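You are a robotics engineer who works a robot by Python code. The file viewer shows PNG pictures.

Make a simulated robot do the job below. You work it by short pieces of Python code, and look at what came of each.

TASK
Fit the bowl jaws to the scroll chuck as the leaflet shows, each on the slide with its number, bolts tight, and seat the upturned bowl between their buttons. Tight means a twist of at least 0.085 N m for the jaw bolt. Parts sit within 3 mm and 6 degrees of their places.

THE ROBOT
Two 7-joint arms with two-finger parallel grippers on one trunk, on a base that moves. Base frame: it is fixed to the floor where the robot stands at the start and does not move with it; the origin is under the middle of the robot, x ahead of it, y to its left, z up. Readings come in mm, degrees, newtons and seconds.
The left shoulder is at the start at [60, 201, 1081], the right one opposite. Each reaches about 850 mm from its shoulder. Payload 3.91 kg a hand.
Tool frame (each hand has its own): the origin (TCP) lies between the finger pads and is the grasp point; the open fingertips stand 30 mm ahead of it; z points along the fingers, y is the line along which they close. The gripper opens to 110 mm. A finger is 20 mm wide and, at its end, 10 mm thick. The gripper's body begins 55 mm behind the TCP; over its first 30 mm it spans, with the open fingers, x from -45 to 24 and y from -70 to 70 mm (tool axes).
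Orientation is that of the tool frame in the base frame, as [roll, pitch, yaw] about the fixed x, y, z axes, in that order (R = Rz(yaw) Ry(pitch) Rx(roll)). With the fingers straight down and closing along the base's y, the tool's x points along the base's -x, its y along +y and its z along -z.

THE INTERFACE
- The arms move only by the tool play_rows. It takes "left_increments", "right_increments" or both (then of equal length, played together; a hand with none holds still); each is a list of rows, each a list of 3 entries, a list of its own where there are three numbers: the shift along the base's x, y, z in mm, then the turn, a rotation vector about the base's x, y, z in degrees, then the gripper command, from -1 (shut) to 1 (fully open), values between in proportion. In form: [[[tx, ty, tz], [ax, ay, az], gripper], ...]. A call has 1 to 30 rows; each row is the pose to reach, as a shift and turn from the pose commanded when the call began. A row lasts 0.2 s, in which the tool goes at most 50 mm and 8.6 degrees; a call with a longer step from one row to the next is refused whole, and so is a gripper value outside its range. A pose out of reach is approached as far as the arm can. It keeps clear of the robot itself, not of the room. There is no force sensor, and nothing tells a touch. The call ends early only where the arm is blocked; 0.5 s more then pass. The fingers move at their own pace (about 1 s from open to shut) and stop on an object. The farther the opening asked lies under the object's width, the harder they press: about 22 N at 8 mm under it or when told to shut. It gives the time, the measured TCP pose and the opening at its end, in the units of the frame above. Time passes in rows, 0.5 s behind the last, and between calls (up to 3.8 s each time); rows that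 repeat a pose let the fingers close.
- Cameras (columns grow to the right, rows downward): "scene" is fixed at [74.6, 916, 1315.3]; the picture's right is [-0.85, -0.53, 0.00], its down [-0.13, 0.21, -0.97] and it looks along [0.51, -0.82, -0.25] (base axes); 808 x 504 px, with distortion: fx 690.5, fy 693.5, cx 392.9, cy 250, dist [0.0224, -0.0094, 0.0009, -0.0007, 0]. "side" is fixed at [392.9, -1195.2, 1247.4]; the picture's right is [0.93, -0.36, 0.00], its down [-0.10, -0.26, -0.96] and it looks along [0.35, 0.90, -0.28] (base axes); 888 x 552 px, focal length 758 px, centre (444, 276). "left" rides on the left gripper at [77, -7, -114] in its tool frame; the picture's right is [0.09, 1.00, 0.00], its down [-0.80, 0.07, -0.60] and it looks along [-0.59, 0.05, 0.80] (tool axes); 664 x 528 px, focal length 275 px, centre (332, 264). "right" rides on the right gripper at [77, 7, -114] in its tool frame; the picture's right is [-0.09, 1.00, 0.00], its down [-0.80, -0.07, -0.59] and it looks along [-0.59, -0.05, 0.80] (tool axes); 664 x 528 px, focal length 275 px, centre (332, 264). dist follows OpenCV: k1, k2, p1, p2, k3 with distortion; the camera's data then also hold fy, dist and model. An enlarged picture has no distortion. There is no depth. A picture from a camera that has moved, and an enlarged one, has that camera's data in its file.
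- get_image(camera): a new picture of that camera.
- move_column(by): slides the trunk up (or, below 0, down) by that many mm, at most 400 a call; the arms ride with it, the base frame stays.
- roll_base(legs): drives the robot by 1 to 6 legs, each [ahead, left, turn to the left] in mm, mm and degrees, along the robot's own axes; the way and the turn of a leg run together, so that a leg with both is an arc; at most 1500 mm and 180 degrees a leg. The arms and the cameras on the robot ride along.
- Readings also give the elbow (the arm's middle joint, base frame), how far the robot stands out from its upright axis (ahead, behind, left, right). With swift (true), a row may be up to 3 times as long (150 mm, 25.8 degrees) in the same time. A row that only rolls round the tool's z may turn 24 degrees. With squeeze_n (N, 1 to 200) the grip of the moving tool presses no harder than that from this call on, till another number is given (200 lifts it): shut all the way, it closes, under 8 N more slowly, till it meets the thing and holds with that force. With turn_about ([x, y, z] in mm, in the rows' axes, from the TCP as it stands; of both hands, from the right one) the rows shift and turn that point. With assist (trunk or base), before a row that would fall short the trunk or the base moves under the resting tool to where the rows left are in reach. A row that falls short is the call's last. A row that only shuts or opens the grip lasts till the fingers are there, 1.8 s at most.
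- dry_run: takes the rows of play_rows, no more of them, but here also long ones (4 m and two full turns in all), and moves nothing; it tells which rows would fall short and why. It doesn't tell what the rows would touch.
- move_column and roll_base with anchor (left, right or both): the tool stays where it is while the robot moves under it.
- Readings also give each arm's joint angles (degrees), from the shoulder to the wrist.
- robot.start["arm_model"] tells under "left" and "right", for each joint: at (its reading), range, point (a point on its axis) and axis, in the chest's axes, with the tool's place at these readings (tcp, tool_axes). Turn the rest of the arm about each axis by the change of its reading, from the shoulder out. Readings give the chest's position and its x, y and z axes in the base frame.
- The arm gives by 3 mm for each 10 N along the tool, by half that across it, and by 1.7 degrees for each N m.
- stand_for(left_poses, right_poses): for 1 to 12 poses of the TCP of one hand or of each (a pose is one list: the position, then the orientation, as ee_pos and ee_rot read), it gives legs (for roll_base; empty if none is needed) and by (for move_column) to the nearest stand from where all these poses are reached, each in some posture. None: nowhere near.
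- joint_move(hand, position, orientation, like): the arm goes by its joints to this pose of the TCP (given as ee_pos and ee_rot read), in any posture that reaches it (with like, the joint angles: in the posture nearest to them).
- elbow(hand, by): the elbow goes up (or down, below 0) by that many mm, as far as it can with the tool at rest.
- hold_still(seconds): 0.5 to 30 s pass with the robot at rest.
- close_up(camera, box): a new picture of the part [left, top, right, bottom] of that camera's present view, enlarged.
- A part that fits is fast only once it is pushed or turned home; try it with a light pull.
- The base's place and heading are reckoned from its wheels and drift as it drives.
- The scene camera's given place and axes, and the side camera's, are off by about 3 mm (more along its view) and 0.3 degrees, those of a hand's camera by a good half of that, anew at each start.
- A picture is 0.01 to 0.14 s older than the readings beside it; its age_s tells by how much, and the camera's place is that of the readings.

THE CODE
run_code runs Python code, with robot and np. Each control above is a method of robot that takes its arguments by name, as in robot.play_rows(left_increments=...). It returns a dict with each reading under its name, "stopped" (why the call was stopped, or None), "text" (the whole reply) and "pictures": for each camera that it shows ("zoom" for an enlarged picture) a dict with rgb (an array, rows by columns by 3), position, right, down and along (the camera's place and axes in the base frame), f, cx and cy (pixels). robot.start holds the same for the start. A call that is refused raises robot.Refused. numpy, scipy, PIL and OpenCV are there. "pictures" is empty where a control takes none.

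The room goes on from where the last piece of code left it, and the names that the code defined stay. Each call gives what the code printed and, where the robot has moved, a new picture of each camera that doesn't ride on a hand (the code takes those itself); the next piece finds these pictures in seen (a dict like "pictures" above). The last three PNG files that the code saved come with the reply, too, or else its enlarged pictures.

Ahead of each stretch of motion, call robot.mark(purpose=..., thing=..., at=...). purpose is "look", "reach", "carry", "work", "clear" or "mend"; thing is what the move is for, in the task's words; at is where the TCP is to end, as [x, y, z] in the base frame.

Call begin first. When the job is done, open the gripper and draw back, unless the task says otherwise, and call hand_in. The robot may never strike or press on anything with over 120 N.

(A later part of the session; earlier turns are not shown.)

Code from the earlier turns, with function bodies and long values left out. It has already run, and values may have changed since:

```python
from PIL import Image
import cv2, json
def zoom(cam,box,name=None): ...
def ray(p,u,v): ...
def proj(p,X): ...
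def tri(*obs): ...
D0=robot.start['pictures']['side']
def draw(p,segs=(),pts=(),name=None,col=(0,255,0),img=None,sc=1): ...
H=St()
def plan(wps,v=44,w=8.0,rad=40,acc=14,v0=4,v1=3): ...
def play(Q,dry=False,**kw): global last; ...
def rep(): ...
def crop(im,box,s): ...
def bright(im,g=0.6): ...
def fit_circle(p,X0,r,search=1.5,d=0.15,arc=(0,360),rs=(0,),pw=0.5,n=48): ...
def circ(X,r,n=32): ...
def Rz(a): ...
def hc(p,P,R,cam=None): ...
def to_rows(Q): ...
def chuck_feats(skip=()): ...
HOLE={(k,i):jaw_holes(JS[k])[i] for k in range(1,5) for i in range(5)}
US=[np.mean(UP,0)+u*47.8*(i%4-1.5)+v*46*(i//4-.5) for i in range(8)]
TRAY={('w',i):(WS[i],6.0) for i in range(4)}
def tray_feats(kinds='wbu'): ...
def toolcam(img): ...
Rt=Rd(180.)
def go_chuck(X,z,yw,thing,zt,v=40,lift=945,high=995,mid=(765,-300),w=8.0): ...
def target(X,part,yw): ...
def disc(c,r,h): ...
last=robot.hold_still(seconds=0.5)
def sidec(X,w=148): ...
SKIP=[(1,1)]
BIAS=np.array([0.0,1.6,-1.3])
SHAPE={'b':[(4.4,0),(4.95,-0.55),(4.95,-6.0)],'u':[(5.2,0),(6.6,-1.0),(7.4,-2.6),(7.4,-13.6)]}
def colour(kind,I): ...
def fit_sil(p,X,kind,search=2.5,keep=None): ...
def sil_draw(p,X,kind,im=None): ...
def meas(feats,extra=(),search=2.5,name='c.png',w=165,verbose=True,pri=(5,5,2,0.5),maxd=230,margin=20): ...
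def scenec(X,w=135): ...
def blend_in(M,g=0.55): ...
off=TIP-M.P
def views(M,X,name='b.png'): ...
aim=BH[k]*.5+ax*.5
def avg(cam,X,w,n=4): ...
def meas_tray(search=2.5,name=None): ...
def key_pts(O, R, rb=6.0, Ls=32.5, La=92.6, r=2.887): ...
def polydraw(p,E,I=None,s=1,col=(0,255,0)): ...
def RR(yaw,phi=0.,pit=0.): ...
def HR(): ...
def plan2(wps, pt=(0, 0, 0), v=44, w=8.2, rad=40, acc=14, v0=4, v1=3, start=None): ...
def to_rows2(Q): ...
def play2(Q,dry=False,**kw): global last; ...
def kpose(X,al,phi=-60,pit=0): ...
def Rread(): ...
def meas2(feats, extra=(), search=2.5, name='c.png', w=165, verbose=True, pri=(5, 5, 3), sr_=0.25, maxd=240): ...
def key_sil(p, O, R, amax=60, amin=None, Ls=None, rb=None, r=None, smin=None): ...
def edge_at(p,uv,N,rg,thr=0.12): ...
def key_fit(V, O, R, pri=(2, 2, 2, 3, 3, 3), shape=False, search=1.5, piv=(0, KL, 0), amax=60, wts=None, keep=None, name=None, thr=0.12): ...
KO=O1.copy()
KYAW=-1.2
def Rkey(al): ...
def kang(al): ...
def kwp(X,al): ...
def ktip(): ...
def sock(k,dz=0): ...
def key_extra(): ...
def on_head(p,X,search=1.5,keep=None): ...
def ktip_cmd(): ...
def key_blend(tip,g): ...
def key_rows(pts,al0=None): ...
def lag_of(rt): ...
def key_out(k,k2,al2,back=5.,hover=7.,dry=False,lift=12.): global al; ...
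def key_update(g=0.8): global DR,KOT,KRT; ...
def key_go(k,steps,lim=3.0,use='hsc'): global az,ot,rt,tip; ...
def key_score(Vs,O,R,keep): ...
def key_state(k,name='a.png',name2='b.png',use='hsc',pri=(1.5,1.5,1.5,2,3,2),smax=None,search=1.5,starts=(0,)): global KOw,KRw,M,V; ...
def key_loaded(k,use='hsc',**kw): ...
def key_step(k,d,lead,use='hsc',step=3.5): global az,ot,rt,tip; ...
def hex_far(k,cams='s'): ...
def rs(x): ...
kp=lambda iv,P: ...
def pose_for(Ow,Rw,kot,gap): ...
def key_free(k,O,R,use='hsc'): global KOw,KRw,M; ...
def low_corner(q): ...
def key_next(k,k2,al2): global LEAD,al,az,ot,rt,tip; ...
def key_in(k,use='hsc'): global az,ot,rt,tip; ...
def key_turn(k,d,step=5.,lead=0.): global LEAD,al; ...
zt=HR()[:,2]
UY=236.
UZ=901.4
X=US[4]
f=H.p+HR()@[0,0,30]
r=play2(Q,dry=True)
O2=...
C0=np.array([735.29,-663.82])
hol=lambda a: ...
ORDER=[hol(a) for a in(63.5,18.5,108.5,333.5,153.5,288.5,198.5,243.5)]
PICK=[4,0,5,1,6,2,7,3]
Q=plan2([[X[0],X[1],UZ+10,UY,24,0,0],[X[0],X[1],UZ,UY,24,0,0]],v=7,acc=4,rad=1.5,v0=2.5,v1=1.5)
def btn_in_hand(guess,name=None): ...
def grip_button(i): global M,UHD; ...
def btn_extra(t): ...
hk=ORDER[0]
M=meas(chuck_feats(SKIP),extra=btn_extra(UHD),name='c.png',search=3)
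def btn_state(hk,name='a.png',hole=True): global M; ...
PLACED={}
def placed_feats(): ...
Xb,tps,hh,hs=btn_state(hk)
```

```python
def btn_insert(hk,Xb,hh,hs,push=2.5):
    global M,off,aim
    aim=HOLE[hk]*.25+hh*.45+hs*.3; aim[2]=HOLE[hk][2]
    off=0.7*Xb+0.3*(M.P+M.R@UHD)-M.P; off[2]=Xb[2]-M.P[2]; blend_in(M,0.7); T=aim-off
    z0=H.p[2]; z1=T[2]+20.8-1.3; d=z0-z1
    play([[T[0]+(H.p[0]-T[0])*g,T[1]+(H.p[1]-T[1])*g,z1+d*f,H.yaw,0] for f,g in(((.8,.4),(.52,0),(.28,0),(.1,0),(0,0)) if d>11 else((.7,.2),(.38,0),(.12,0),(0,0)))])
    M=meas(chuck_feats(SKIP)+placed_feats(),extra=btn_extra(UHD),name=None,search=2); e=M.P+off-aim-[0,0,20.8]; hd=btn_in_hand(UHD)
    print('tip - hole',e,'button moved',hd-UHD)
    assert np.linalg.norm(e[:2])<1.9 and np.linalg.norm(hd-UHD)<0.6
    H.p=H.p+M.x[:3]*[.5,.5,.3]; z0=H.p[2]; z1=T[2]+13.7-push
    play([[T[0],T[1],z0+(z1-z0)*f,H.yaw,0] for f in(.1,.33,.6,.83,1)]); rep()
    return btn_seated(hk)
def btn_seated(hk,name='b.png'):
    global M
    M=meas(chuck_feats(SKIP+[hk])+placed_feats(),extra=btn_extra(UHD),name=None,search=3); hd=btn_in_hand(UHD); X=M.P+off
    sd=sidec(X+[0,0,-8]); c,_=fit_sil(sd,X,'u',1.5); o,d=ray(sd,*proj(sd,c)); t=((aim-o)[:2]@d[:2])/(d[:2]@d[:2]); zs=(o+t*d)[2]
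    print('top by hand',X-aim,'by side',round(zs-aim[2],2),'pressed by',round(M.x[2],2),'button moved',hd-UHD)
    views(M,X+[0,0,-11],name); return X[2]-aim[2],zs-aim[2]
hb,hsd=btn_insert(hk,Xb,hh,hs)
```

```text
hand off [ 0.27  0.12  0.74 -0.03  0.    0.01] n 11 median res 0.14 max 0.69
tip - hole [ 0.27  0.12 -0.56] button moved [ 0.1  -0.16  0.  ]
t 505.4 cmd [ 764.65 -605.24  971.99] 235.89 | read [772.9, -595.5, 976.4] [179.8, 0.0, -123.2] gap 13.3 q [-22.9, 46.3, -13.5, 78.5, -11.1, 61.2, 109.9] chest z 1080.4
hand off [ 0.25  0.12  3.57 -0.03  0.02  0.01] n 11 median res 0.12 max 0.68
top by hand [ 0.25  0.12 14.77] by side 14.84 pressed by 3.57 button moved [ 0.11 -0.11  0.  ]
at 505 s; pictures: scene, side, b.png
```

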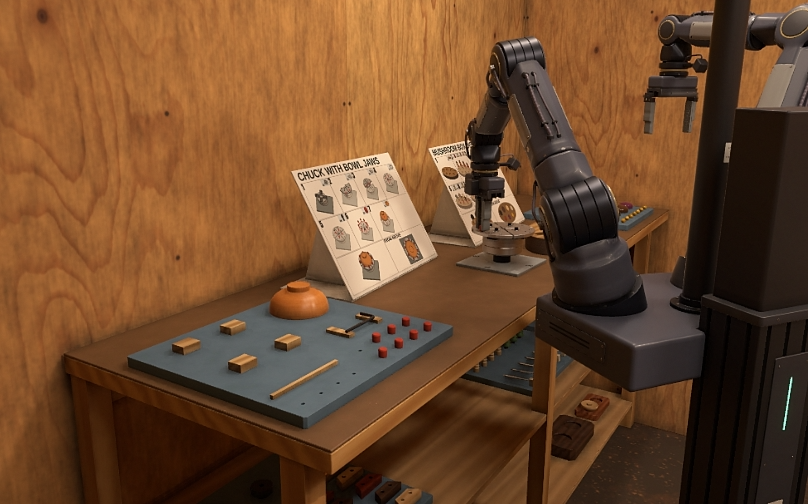

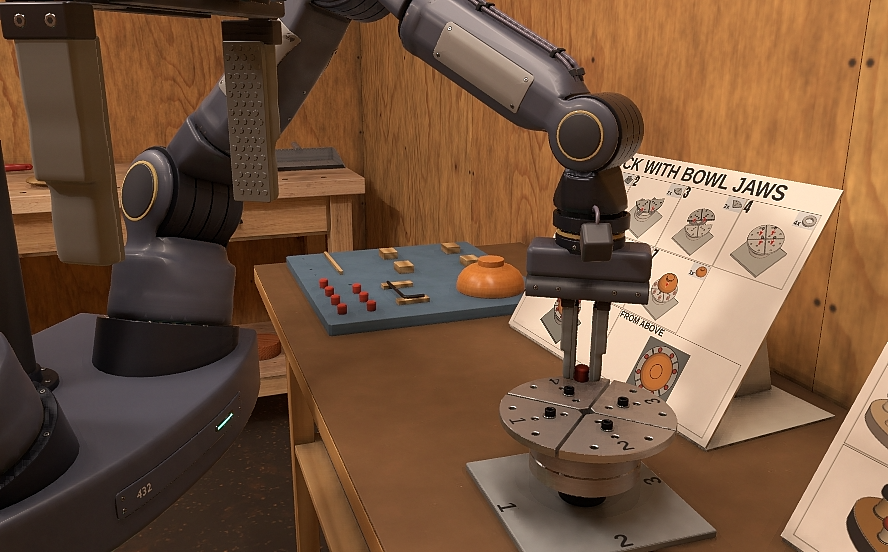

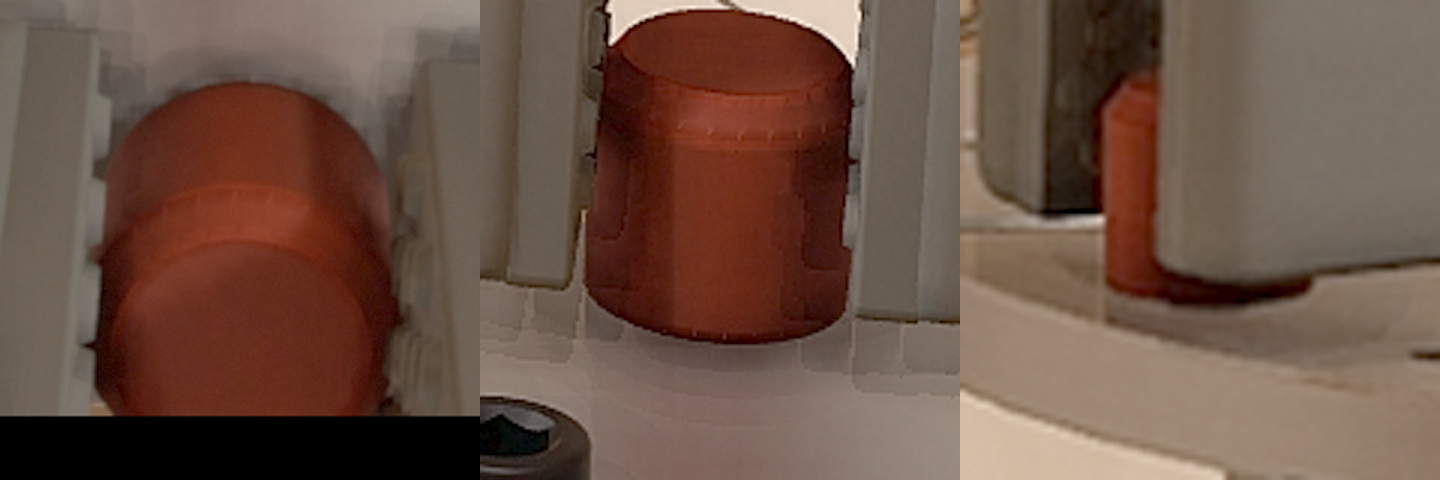

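```python
play([[*(H.p+[0,0,-1.3]),H.yaw,0],[*(H.p+[0,0,-2.3]),H.yaw,0]]); rep()
hb,hsd=btn_seated(hk)
```

```text
t 505.9 cmd [ 764.65 -605.24  969.69] 235.89 | read [772.8, -597.7, 975.2] [-179.9, 0.0, -123.2] gap 13.3 q [-22.8, 46.3, -13.5, 78.8, -11.2, 60.8, 109.9] chest z 1080.5
hand off [ 0.14  0.2   4.86 -0.03  0.   -0.  ] n 11 median res 0.15 max 0.68
top by hand [ 0.14  0.2  13.76] by side 13.76 pressed by 4.86 button moved [ 0.08 -0.11  0.  ]
at 506 s; pictures: scene, side, b.png
```

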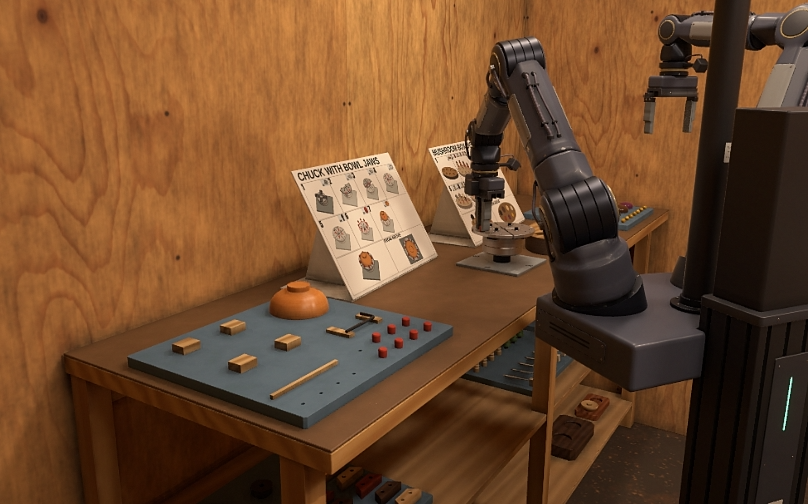

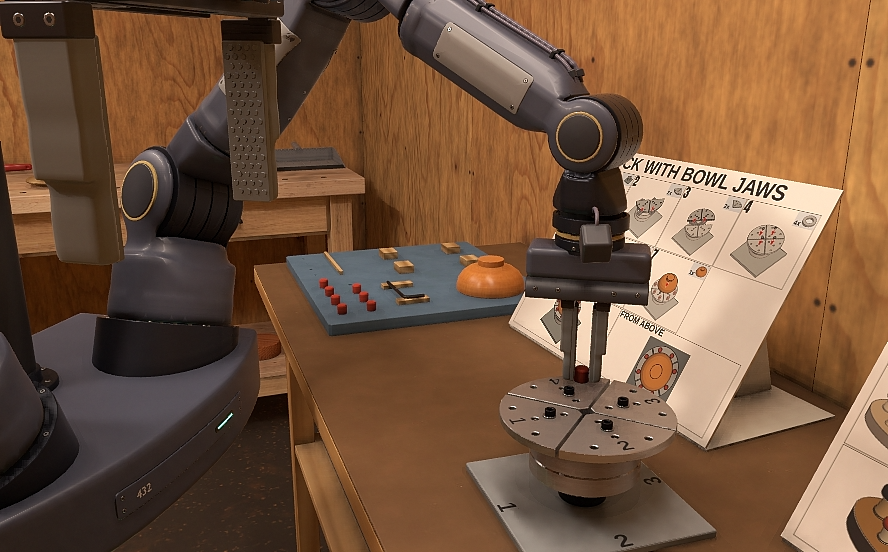

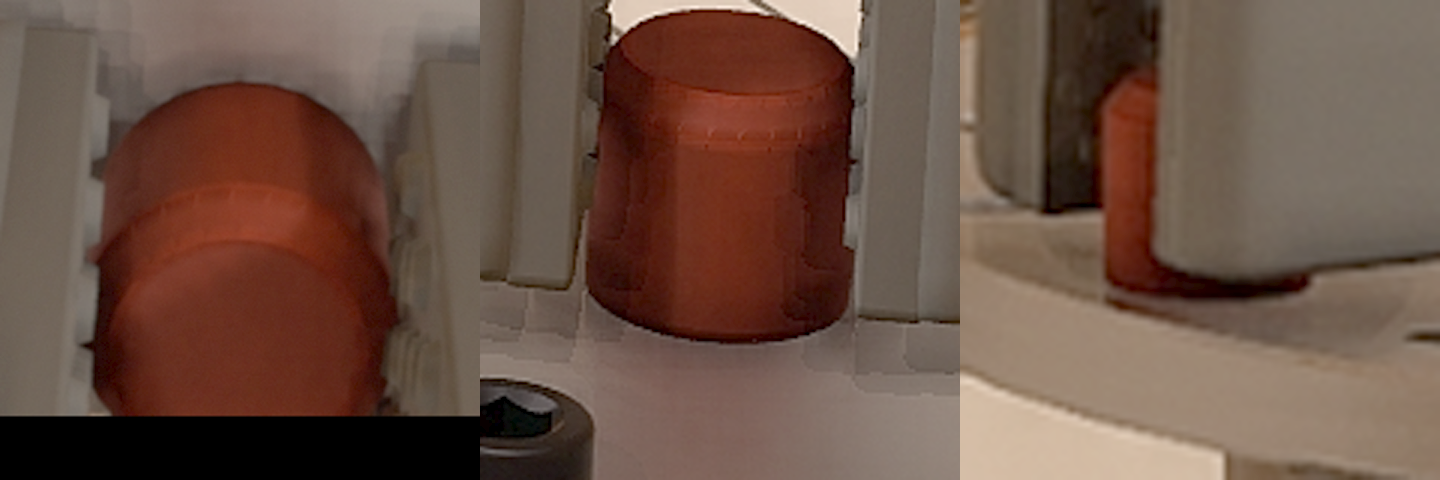

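```python
play([[*(H.p+[0,0,-1.3]),H.yaw,0]]); rep()
hb,hsd=btn_seated(hk,'a.png')
zn=M.P[2]
play([[H.p[0],H.p[1],zn-2.5,H.yaw,0],[H.p[0],H.p[1],zn+1.3,H.yaw,0]]); rep()
hb,hsd=btn_seated(hk)
```

```text
t 506.3 cmd [ 764.65 -605.24  968.39] 235.89 | read [772.7, -597.6, 975.1] [-179.8, 0.0, -123.2] gap 13.3 q [-22.9, 46.3, -13.5, 78.9, -11.2, 60.5, 110.0] chest z 1080.5
hand off [ 0.08  0.24  6.15 -0.01  0.03 -0.01] n 11 median res 0.15 max 0.68
top by hand [ 0.08  0.24 13.75] by side 13.74 pressed by 6.15 button moved [ 0.08 -0.11  0.  ]
t 506.9 cmd [ 764.65 -605.24  975.84] 235.89 | read [772.8, -597.8, 975.1] [179.8, 0.1, -123.2] gap 13.3 q [-23.0, 46.3, -13.5, 78.7, -11.1, 61.0, 109.9] chest z 1080.1
hand off [ 0.21  0.09 -1.24 -0.02  0.    0.01] n 11 median res 0.12 max 0.69
top by hand [ 0.21  0.09 13.81] by side 13.73 pressed by -1.24 button moved [ 0.05 -0.1   0.  ]
at 507 s; pictures: scene, side, a.png, b.png
```

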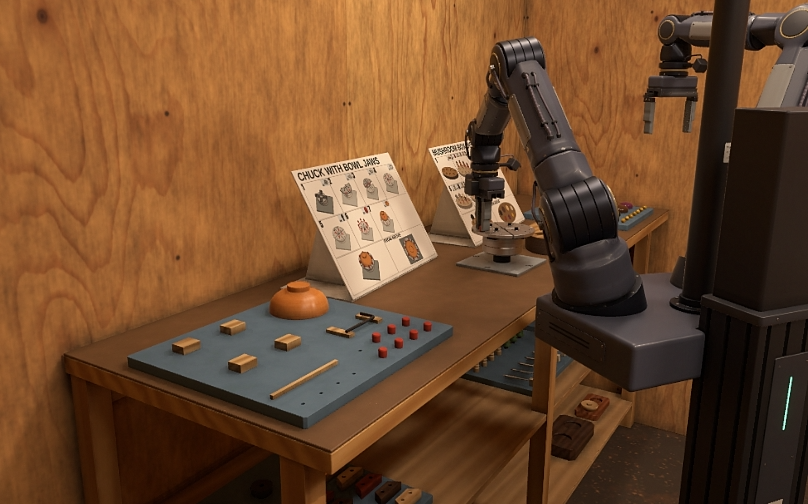

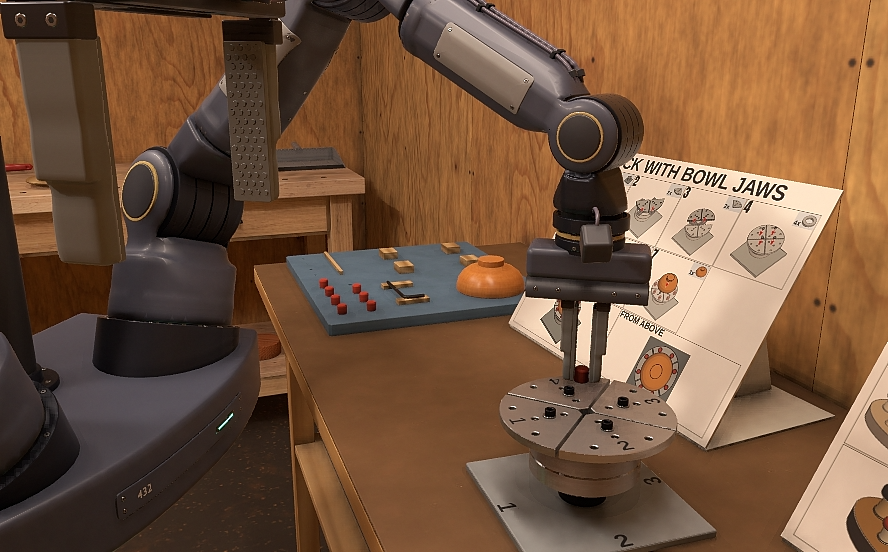

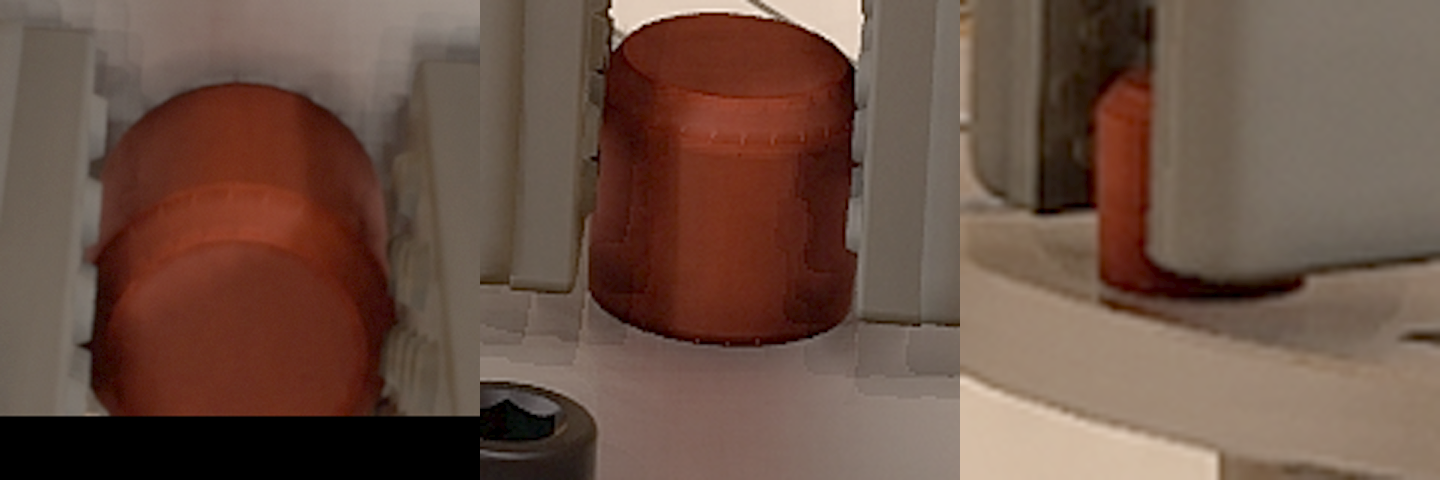

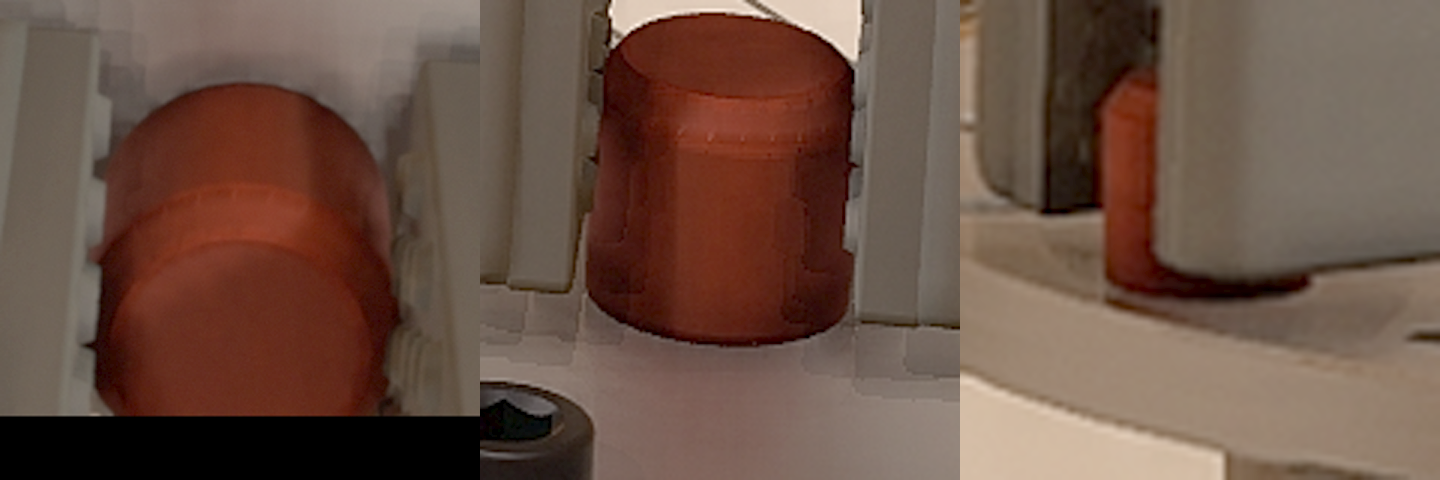

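```python
UB=np.array([-0.4,0.3,-0.6])      # shift of the hand estimate between tray and chuck at this hand turn
def btn_done(hk):
    PLACED[hk]=np.array([*(M.P+off)[:2]*0.5+aim[:2]*0.5,aim[2]+13.72]); SKIP.append(hk)
def btn_fetch(i):
    global M
    X=US[i]; H.p=H.p+M.x[:3]*[.3,.3,0]-UB; p=H.p.copy(); H.gap=24
    robot.mark(purpose='reach',thing='button',at=[float(X[0]),float(X[1]),UZ])
    Q=plan([[p[0],p[1],1004,UY,24],[(p[0]+X[0])/2+10,(p[1]+X[1])/2,992,UY,24],[X[0]+2,X[1]-35,950,UY,24],[X[0],X[1],934,UY,24],[X[0],X[1],918.5,UY,24]],rad=[14,150,30,9],v=46,w=8.3,v0=4,acc=14,v1=2)
    Q=np.vstack([[*p,H.yaw,24],Q]); r=robot.dry_run(left_increments=to_rows(Q)); assert 'every row' in r['text'] and len(Q)<=30
    play(Q); rep()
    M=meas_tray(3); blend_in(M,0.7)
    play(plan([[X[0],X[1],UZ+10,UY,24],[X[0],X[1],UZ,UY,24]],v=7,acc=4,rad=1.5,v0=2.5,v1=1.5))
    grip_button(i)
def btn_carry(hk):
    H.p=H.p+UB; T=target(HOLE[hk],UHD,UY); p=H.p.copy()
    robot.mark(purpose='carry',thing='button',at=[float(T[0]),float(T[1]),974.5])
    Q=plan([[p[0],p[1],945,UY,0],[(p[0]+T[0])/2+10,(p[1]+T[1])/2,1008,UY,0],[T[0],T[1],1014,UY,0],[T[0],T[1],994,UY,0]],rad=[18,150,12],v=45,w=8,v0=3,acc=11,v1=2)
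    r=robot.dry_run(left_increments=to_rows(Q)); assert 'every row' in r['text'] and len(Q)<=30
    play(Q); rep(); assert 12<last['left_finger_gap']<15
    return btn_state(hk)
def btn_insert(hk,Xb,hh,hs,push=6.2):
    global M,off,aim
    aim=HOLE[hk]*.25+hh*.45+hs*.3; aim[2]=HOLE[hk][2]
    off=0.7*Xb+0.3*(M.P+M.R@UHD)-M.P; off[2]=Xb[2]-M.P[2]; blend_in(M,0.7); T=aim-off
    z0=H.p[2]; z1=T[2]+20.8-1.5; d=z0-z1
    play([[T[0]+(H.p[0]-T[0])*g,T[1]+(H.p[1]-T[1])*g,z1+d*f,H.yaw,0] for f,g in((.8,.4),(.52,0),(.28,0),(.1,0),(0,0))])
    M=meas(chuck_feats(SKIP+[hk])+placed_feats(),extra=btn_extra(UHD),name=None,search=2); e=M.P+off-aim-[0,0,20.8]; hd=btn_in_hand(UHD)
    print('tip - hole',e,'button moved',hd-UHD)
    assert np.linalg.norm(e[:2])<1.9 and np.linalg.norm(hd-UHD)<0.6
    H.p=H.p+M.x[:3]*[.5,.5,.3]; z0=H.p[2]; zs=T[2]+13.7; z1=zs-push
    play([[T[0],T[1],z,H.yaw,0] for z in [z0+(z1-z0)*f for f in(.07,.25,.5,.75,.93,1,1)]+[zs-2.0,zs+1.1]]); rep()
    return btn_seated(hk)
btn_done(hk)
hk=ORDER[1]; btn_fetch(PICK[1]); Xb,tps,hh,hs=btn_carry(hk)
```

```text
t 512.7 cmd [647.21  30.05 918.5 ] 236.0 | read [647.8, 35.9, 918.2] [179.7, 0.1, -123.2] gap 24.4 q [37.4, 16.3, -56.1, 113.3, 21.4, 38.8, -13.7] chest z 1081.1
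hand off [ 0.91 -1.15 -0.95 -0.04 -0.04  0.03] n 5 median res 0.05 max 0.13
hand off [-0.77 -0.29 -0.07 -0.02 -0.01  0.02] n 5 median res 0.03 max 0.11
t 514.5 cmd [646.9   29.94 901.67] 235.99 | read [646.3, 37.4, 902.5] [179.7, 0.0, -123.2] gap 13.3 q [40.7, 18.6, -53.5, 113.7, 24.8, 36.9, -16.7] chest z 1081.1
in hand [-0.85 -0.15 20.64]
t 519.9 cmd [ 797.92 -643.52  994.  ] 236.0 | read [806.3, -633.2, 996.8] [179.7, -0.1, -123.1] gap 13.3 q [-23.4, 53.2, -16.4, 62.6, -6.7, 70.1, 106.4] chest z 1080.5
hand off [-0.03  0.94  0.7  -0.04 -0.06 -0.03] n 11 median res 0.2 max 0.68
button top [ 798.61 -641.8   973.67] miss [0.23, 0.23] vs hand guess [ 0.24  0.13 -0.38] | peg tip vs axis [ 0.23 -0.17 -0.08] | hole by hand [-0.18  0.  ] by side [-0.29 -0.74] (across -0.0 ) | button - hole [ 0.09  1.1  32.63]
at 520 s; pictures: scene, side, b.png, a.png
```

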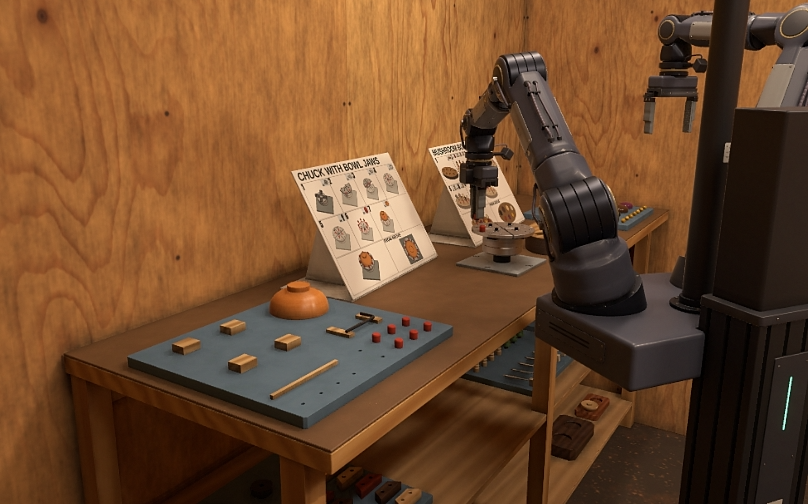

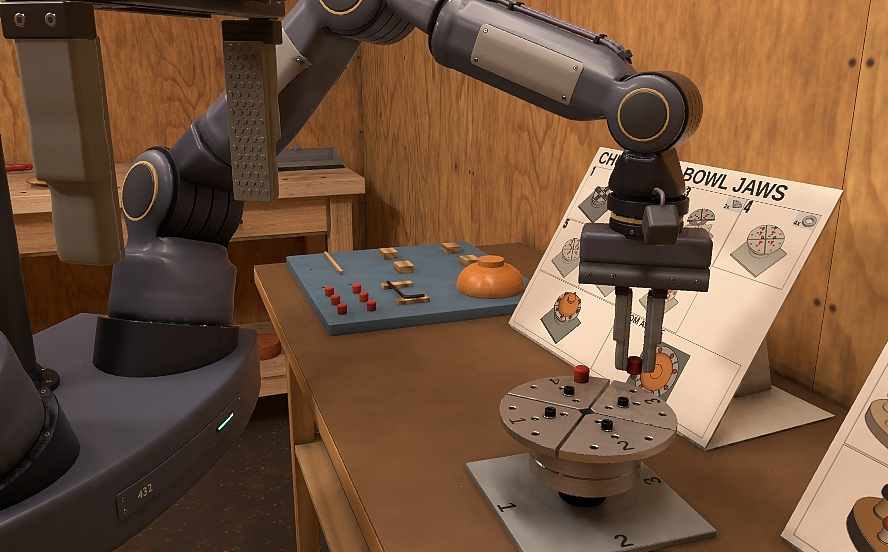

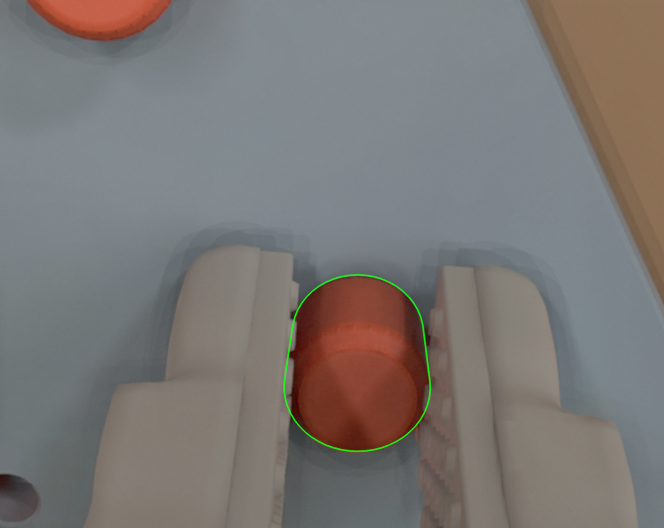

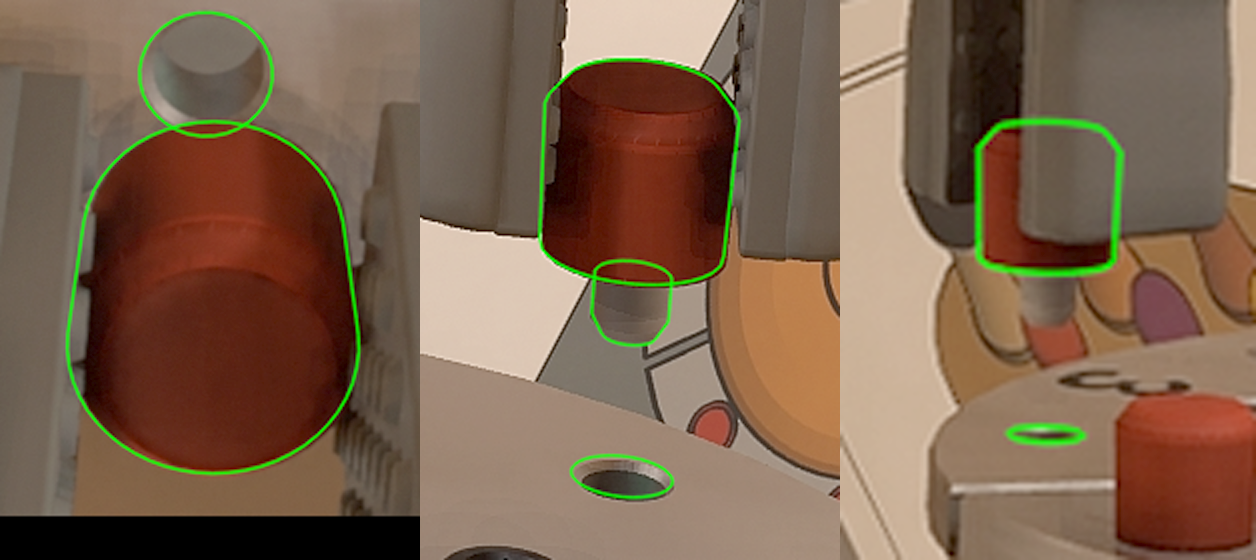

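```python
def side_across(hk,hh,hs):
    r=np.array(D0['right']); d=HOLE[hk]-np.array(D0['position']); a=np.array([d[1],-d[0],0]); a/=np.linalg.norm(a)
    return hh+a*((hs-hh)@a)
hb,hsd=btn_insert(hk,Xb,hh,side_across(hk,hh,hs))
```

```text
hand off [-0.1   0.17  0.88  0.01 -0.06 -0.03] n 11 median res 0.18 max 0.69
tip - hole [-0.1   0.17 -0.62] button moved [-0.   -0.05  0.  ]
t 523.2 cmd [ 797.82 -643.71  976.87] 235.97 | read [807.0, -634.8, 977.5] [179.8, -0.1, -123.1] gap 13.3 q [-23.0, 54.4, -16.5, 63.9, -6.5, 67.4, 106.4] chest z 1080.2
hand off [-0.02  0.02 -1.15 -0.01 -0.06 -0.03] n 11 median res 0.17 max 0.7
top by hand [-0.02  0.02 13.65] by side 13.62 pressed by -1.15 button moved [-0.15 -0.09  0.  ]
at 523 s; pictures: scene, side, b.png
```

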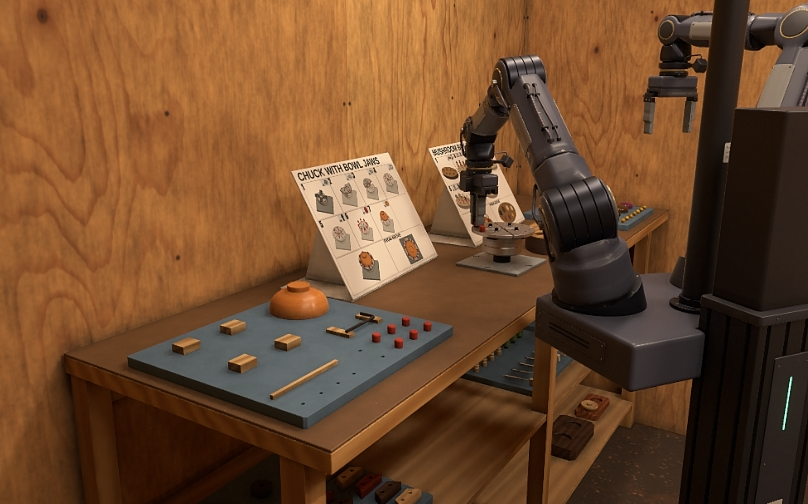

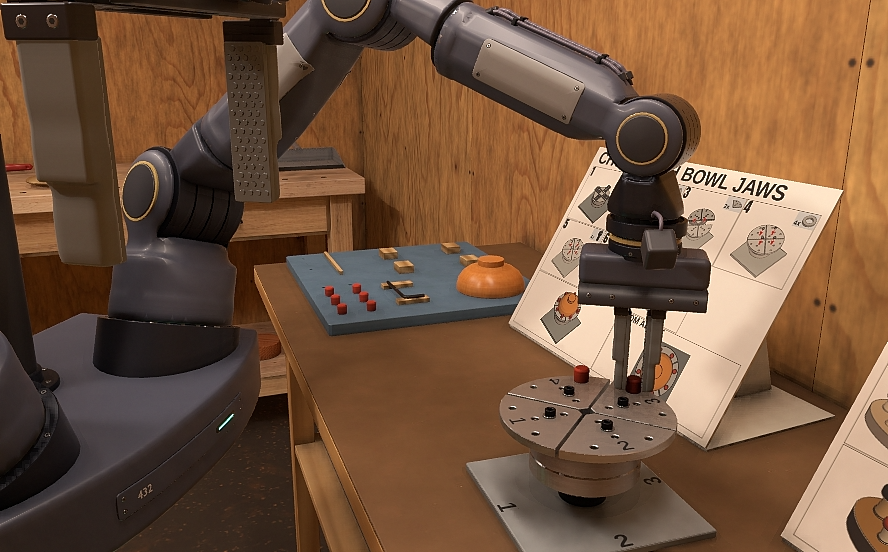

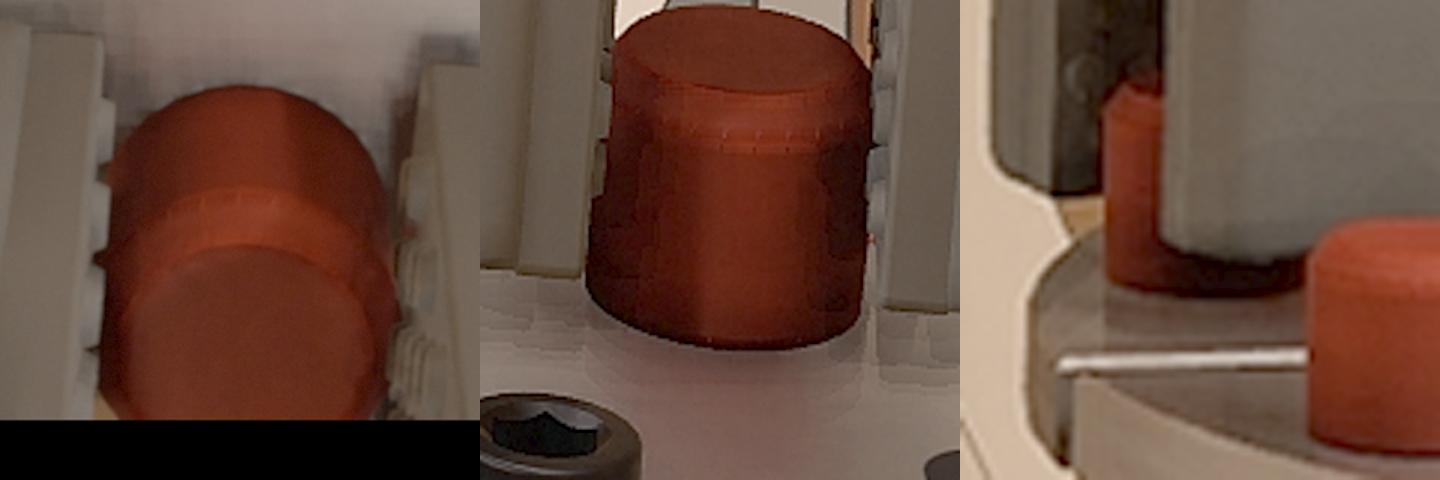

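```python
def btn_cycle(n):
    global hk,Xb,tps,hh,hs,hb,hsd
    assert 13.2<hsd<14.1 and 13.0<hb<14.2
    btn_done(hk); hk=ORDER[n]; print('--- button',n+1,hk)
    btn_fetch(PICK[n]); Xb,tps,hh,hs=btn_carry(hk)
    assert np.linalg.norm((hh-HOLE[hk])[:2])<1.0 and np.linalg.norm(Xb-M.P-M.R@UHD)<1.2
    hb,hsd=btn_insert(hk,Xb,hh,side_across(hk,hh,hs))
btn_cycle(2); btn_cycle(3)
```

```text
--- button 3 (4, 4)
t 528.7 cmd [692.07 -18.82 918.5 ] 236.0 | read [690.8, -10.7, 917.6] [179.8, -0.1, -123.1] gap 24.4 q [33.5, 13.9, -46.4, 114.2, 9.4, 36.8, 7.1] chest z 1081.5
hand off [-1.32 -0.16 -0.12  0.03 -0.01 -0.01] n 5 median res 0.08 max 0.09
hand off [ 0.22 -0.2  -0.81  0.08 -0.    0.02] n 5 median res 0.07 max 0.14
t 530.7 cmd [692.16 -18.9  901.15] 236.03 | read [691.9, -11.5, 901.6] [179.9, -0.1, -123.1] gap 13.3 q [36.2, 17.0, -44.3, 114.4, 13.0, 34.3, 4.4] chest z 1081.5
in hand [-0.55 -0.03 19.34]
t 535.4 cmd [ 714.36 -601.58  994.  ] 236.0 | read [722.6, -593.8, 994.8] [179.9, -0.1, -123.1] gap 13.2 q [-26.2, 40.7, -9.9, 86.8, -14.4, 60.2, 117.4] chest z 1081.6
hand off [ 1.04 -0.45 -1.08 -0.05  0.03 -0.03] n 13 median res 0.09 max 0.63
button top [ 714.91 -601.45  973.83] miss [0.64, 0.64] vs hand guess [-0.77  0.14  0.26] | peg tip vs axis [ 0.17 -0.09  0.44] | hole by hand [0.54 0.09] by side [-0.26 -0.14] (across -0.19 ) | button - hole [ 0.22 -0.31 32.79]
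hand off [ 0.08  0.35  0.97 -0.03  0.03 -0.06] n 12 median res 0.08 max 0.62
tip - hole [ 0.08  0.35 -0.53] button moved [0.18 0.04 0.  ]
t 538.7 cmd [ 715.19 -601.52  974.93] 235.97 | read [722.1, -592.6, 975.5] [179.9, -0.2, -123.1] gap 13.2 q [-25.6, 42.1, -10.1, 88.3, -14.4, 57.1, 117.3] chest z 1081.3
hand off [-0.03  0.33 -1.34 -0.01  0.02 -0.07] n 12 median res 0.09 max 0.65
top by hand [-0.03  0.33 13.46] by side 13.73 pressed by -1.34 button moved [ 0.05 -0.08  0.  ]
--- button 4 (3, 3)
t 544.2 cmd [646.08 -17.73 918.5 ] 236.0 | read [645.9, -9.7, 919.3] [179.8, -0.3, -123.1] gap 24.4 q [24.1, 12.0, -62.0, 120.6, 14.7, 34.6, -3.4] chest z 1080.6
hand off [-0.07  0.17 -0.43  0.09 -0.02  0.02] n 5 median res 0.05 max 0.09
hand off [ 0.06 -0.51 -0.06  0.    0.01  0.02] n 5 median res 0.05 max 0.1
t 546.1 cmd [646.11 -17.94 901.41] 236.0 | read [645.9, -9.9, 903.8] [179.8, -0.2, -123.1] gap 13.3 q [29.3, 15.2, -57.7, 121.1, 20.1, 32.2, -8.1] chest z 1080.6
in hand [-0.44 -0.14 19.99]
t 551.6 cmd [ 794.   -693.55  994.  ] 236.0 | read [801.6, -684.2, 993.8] [179.8, -0.1, -123.1] gap 13.3 q [-26.0, 61.1, -18.8, 50.2, -2.7, 75.7, 107.7] chest z 1079.8
hand off [-1.26  1.25  0.04  0.05 -0.03 -0.05] n 12 median res 0.15 max 0.76
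button top [ 793.54 -691.71  972.75] miss [0.41, 0.41] vs hand guess [ 0.53  0.28 -1.29] | peg tip vs axis [-1.19  0.94 -0.2 ] | hole by hand [-0.03  0.39] by side [-0.26 -0.83] (across 0.06 ) | button - hole [-0.82  1.55 31.71]
Traceback (most recent call last):
  File "code155", line 8, in <module>
    btn_cycle(2); btn_cycle(3)
                  ~~~~~~~~~^^^
  File "code155", line 6, in btn_cycle
    assert np.linalg.norm((hh-HOLE[hk])[:2])<1.0 and np.linalg.norm(Xb-M.P-M.R@UHD)<1.2
           ^^^^^^^^^^^^^^^^^^^^^^^^^^^^^^^^^^^^^^^^^^^^^^^^^^^^^^^^^^^^^^^^^^^^^^^^^^^^
AssertionError
at 552 s; pictures: scene, side, b.png, a.png
```

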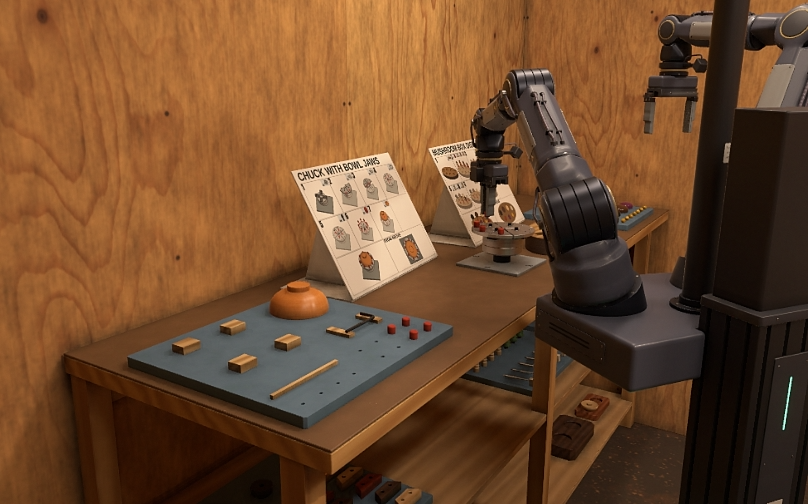

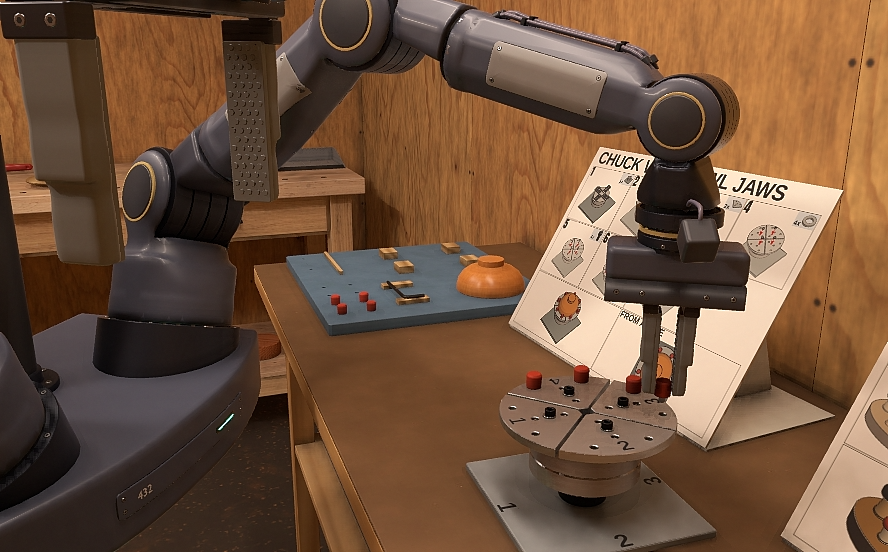

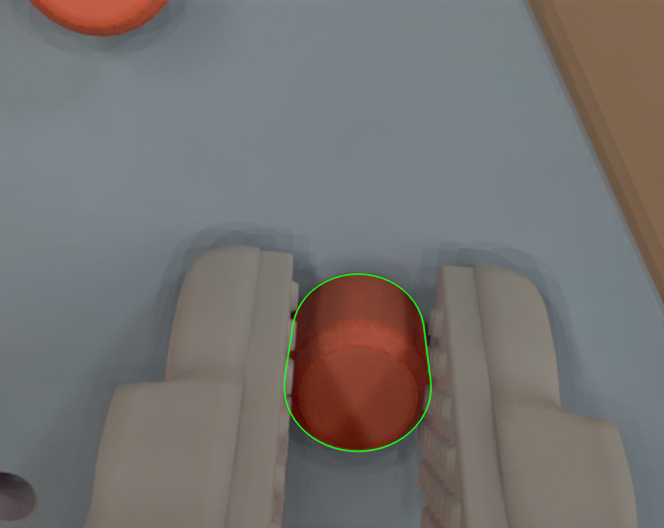

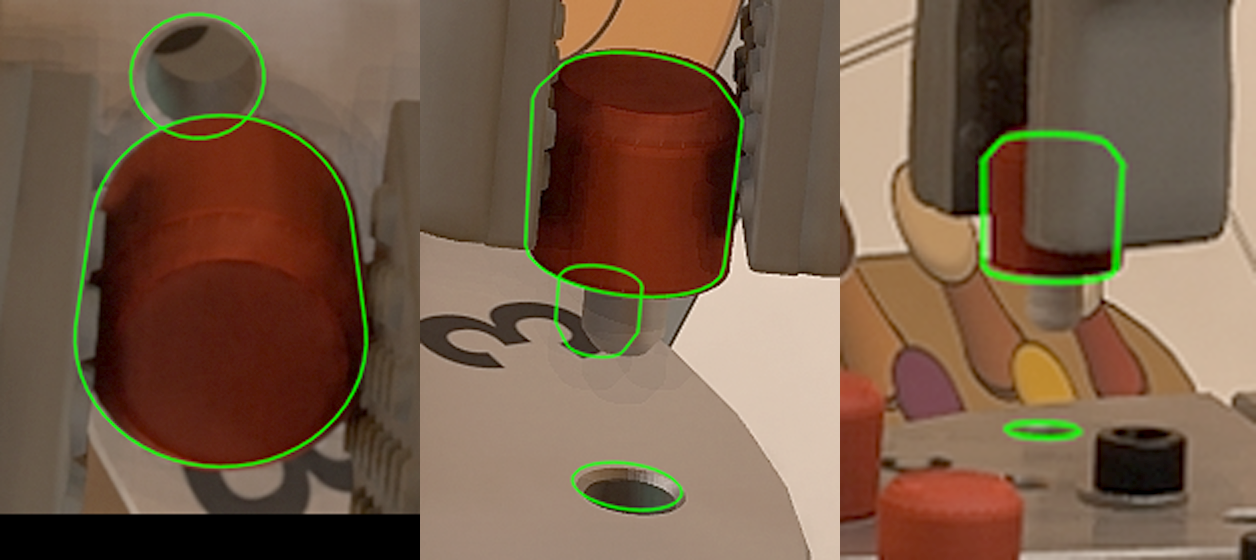

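```python
Xb=Xb+[-0.2,-0.15,0.4]
hb,hsd=btn_insert(hk,Xb,hh,side_across(hk,hh,hs))
def btn_cycle(n):
    global hk,Xb,tps,hh,hs,hb,hsd
    assert 13.1<hsd<14.1 and 12.8<hb<14.4
    btn_done(hk); hk=ORDER[n]; print('--- button',n+1,hk)
    btn_fetch(PICK[n]); Xb,tps,hh,hs=btn_carry(hk)
    assert np.linalg.norm((hh-HOLE[hk])[:2])<1.0 and np.linalg.norm(Xb-M.P-M.R@UHD)<1.8
    hb,hsd=btn_insert(hk,Xb,hh,side_across(hk,hh,hs))
btn_cycle(4)
```

```text
hand off [ 0.86  0.75  1.36  0.04 -0.06 -0.03] n 12 median res 0.16 max 0.69
tip - hole [ 0.86  0.75 -0.14] button moved [0.18 0.13 0.  ]
t 555.0 cmd [ 793.98 -693.47  976.73] 236.03 | read [804.1, -684.7, 975.4] [179.5, -0.1, -123.0] gap 13.3 q [-25.3, 62.6, -18.7, 50.6, -2.5, 73.9, 107.5] chest z 1079.5
hand off [ 0.62  0.22 -1.01 -0.01 -0.04 -0.02] n 12 median res 0.16 max 0.77
top by hand [ 0.62  0.22 13.79] by side 13.79 pressed by -1.01 button moved [0.17 0.01 0.  ]
--- button 5 (1, 3)
t 560.3 cmd [690.94 -66.6  918.5 ] 236.0 | read [691.0, -58.8, 918.1] [179.7, -0.2, -123.2] gap 24.2 q [21.8, 11.3, -49.8, 120.1, 2.8, 34.0, 19.3] chest z 1080.1
hand off [-0.23 -0.29 -0.12 -0.04  0.01 -0.02] n 4 median res 0.06 max 0.14
hand off [ 0.17 -1.3  -0.5  -0.12  0.01 -0.02] n 4 median res 0.06 max 0.24
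t 562.3 cmd [690.94 -66.6  901.4 ] 235.92 | read [691.5, -58.6, 901.2] [179.6, -0.4, -123.1] gap 13.4 q [25.6, 14.6, -47.2, 120.4, 7.3, 31.1, 15.3] chest z 1080.1
in hand [-0.24 -0.08 19.96]
t 567.1 cmd [ 675.89 -634.54  994.  ] 236.0 | read [685.1, -629.0, 994.5] [179.9, -0.1, -123.1] gap 13.4 q [-32.4, 43.2, -10.8, 85.8, -12.3, 60.4, 121.9] chest z 1080.3
hand off [ 1.42 -0.21 -1.19 -0.08 -0.   -0.  ] n 11 median res 0.08 max 0.75
button top [ 677.   -634.84  973.34] miss [0.14, 0.14] vs hand guess [-0.45 -0.25  0.49] | peg tip vs axis [-0.16  0.08  0.34] | hole by hand [ 0.12 -0.18] by side [-0.56 -0.26] (across -0.43 ) | button - hole [ 0.92 -0.46 32.3 ]
hand off [0.25 0.38 0.79 0.01 0.02 0.02] n 11 median res 0.08 max 0.61
tip - hole [ 0.25  0.38 -0.71] button moved [ 0.25 -0.05  0.  ]
t 570.6 cmd [ 676.19 -634.43  975.31] 235.95 | read [683.9, -626.8, 974.1] [179.9, 0.1, -123.2] gap 13.4 q [-32.4, 44.5, -11.3, 87.6, -12.5, 57.1, 122.3] chest z 1080.6
hand off [ 0.07  0.14 -1.06  0.07  0.03 -0.02] n 11 median res 0.12 max 0.71
top by hand [ 0.07  0.14 13.74] by side 13.55 pressed by -1.06 button moved [ 0.16 -0.09  0.  ]
at 571 s; pictures: scene, side, a.png, b.png
```

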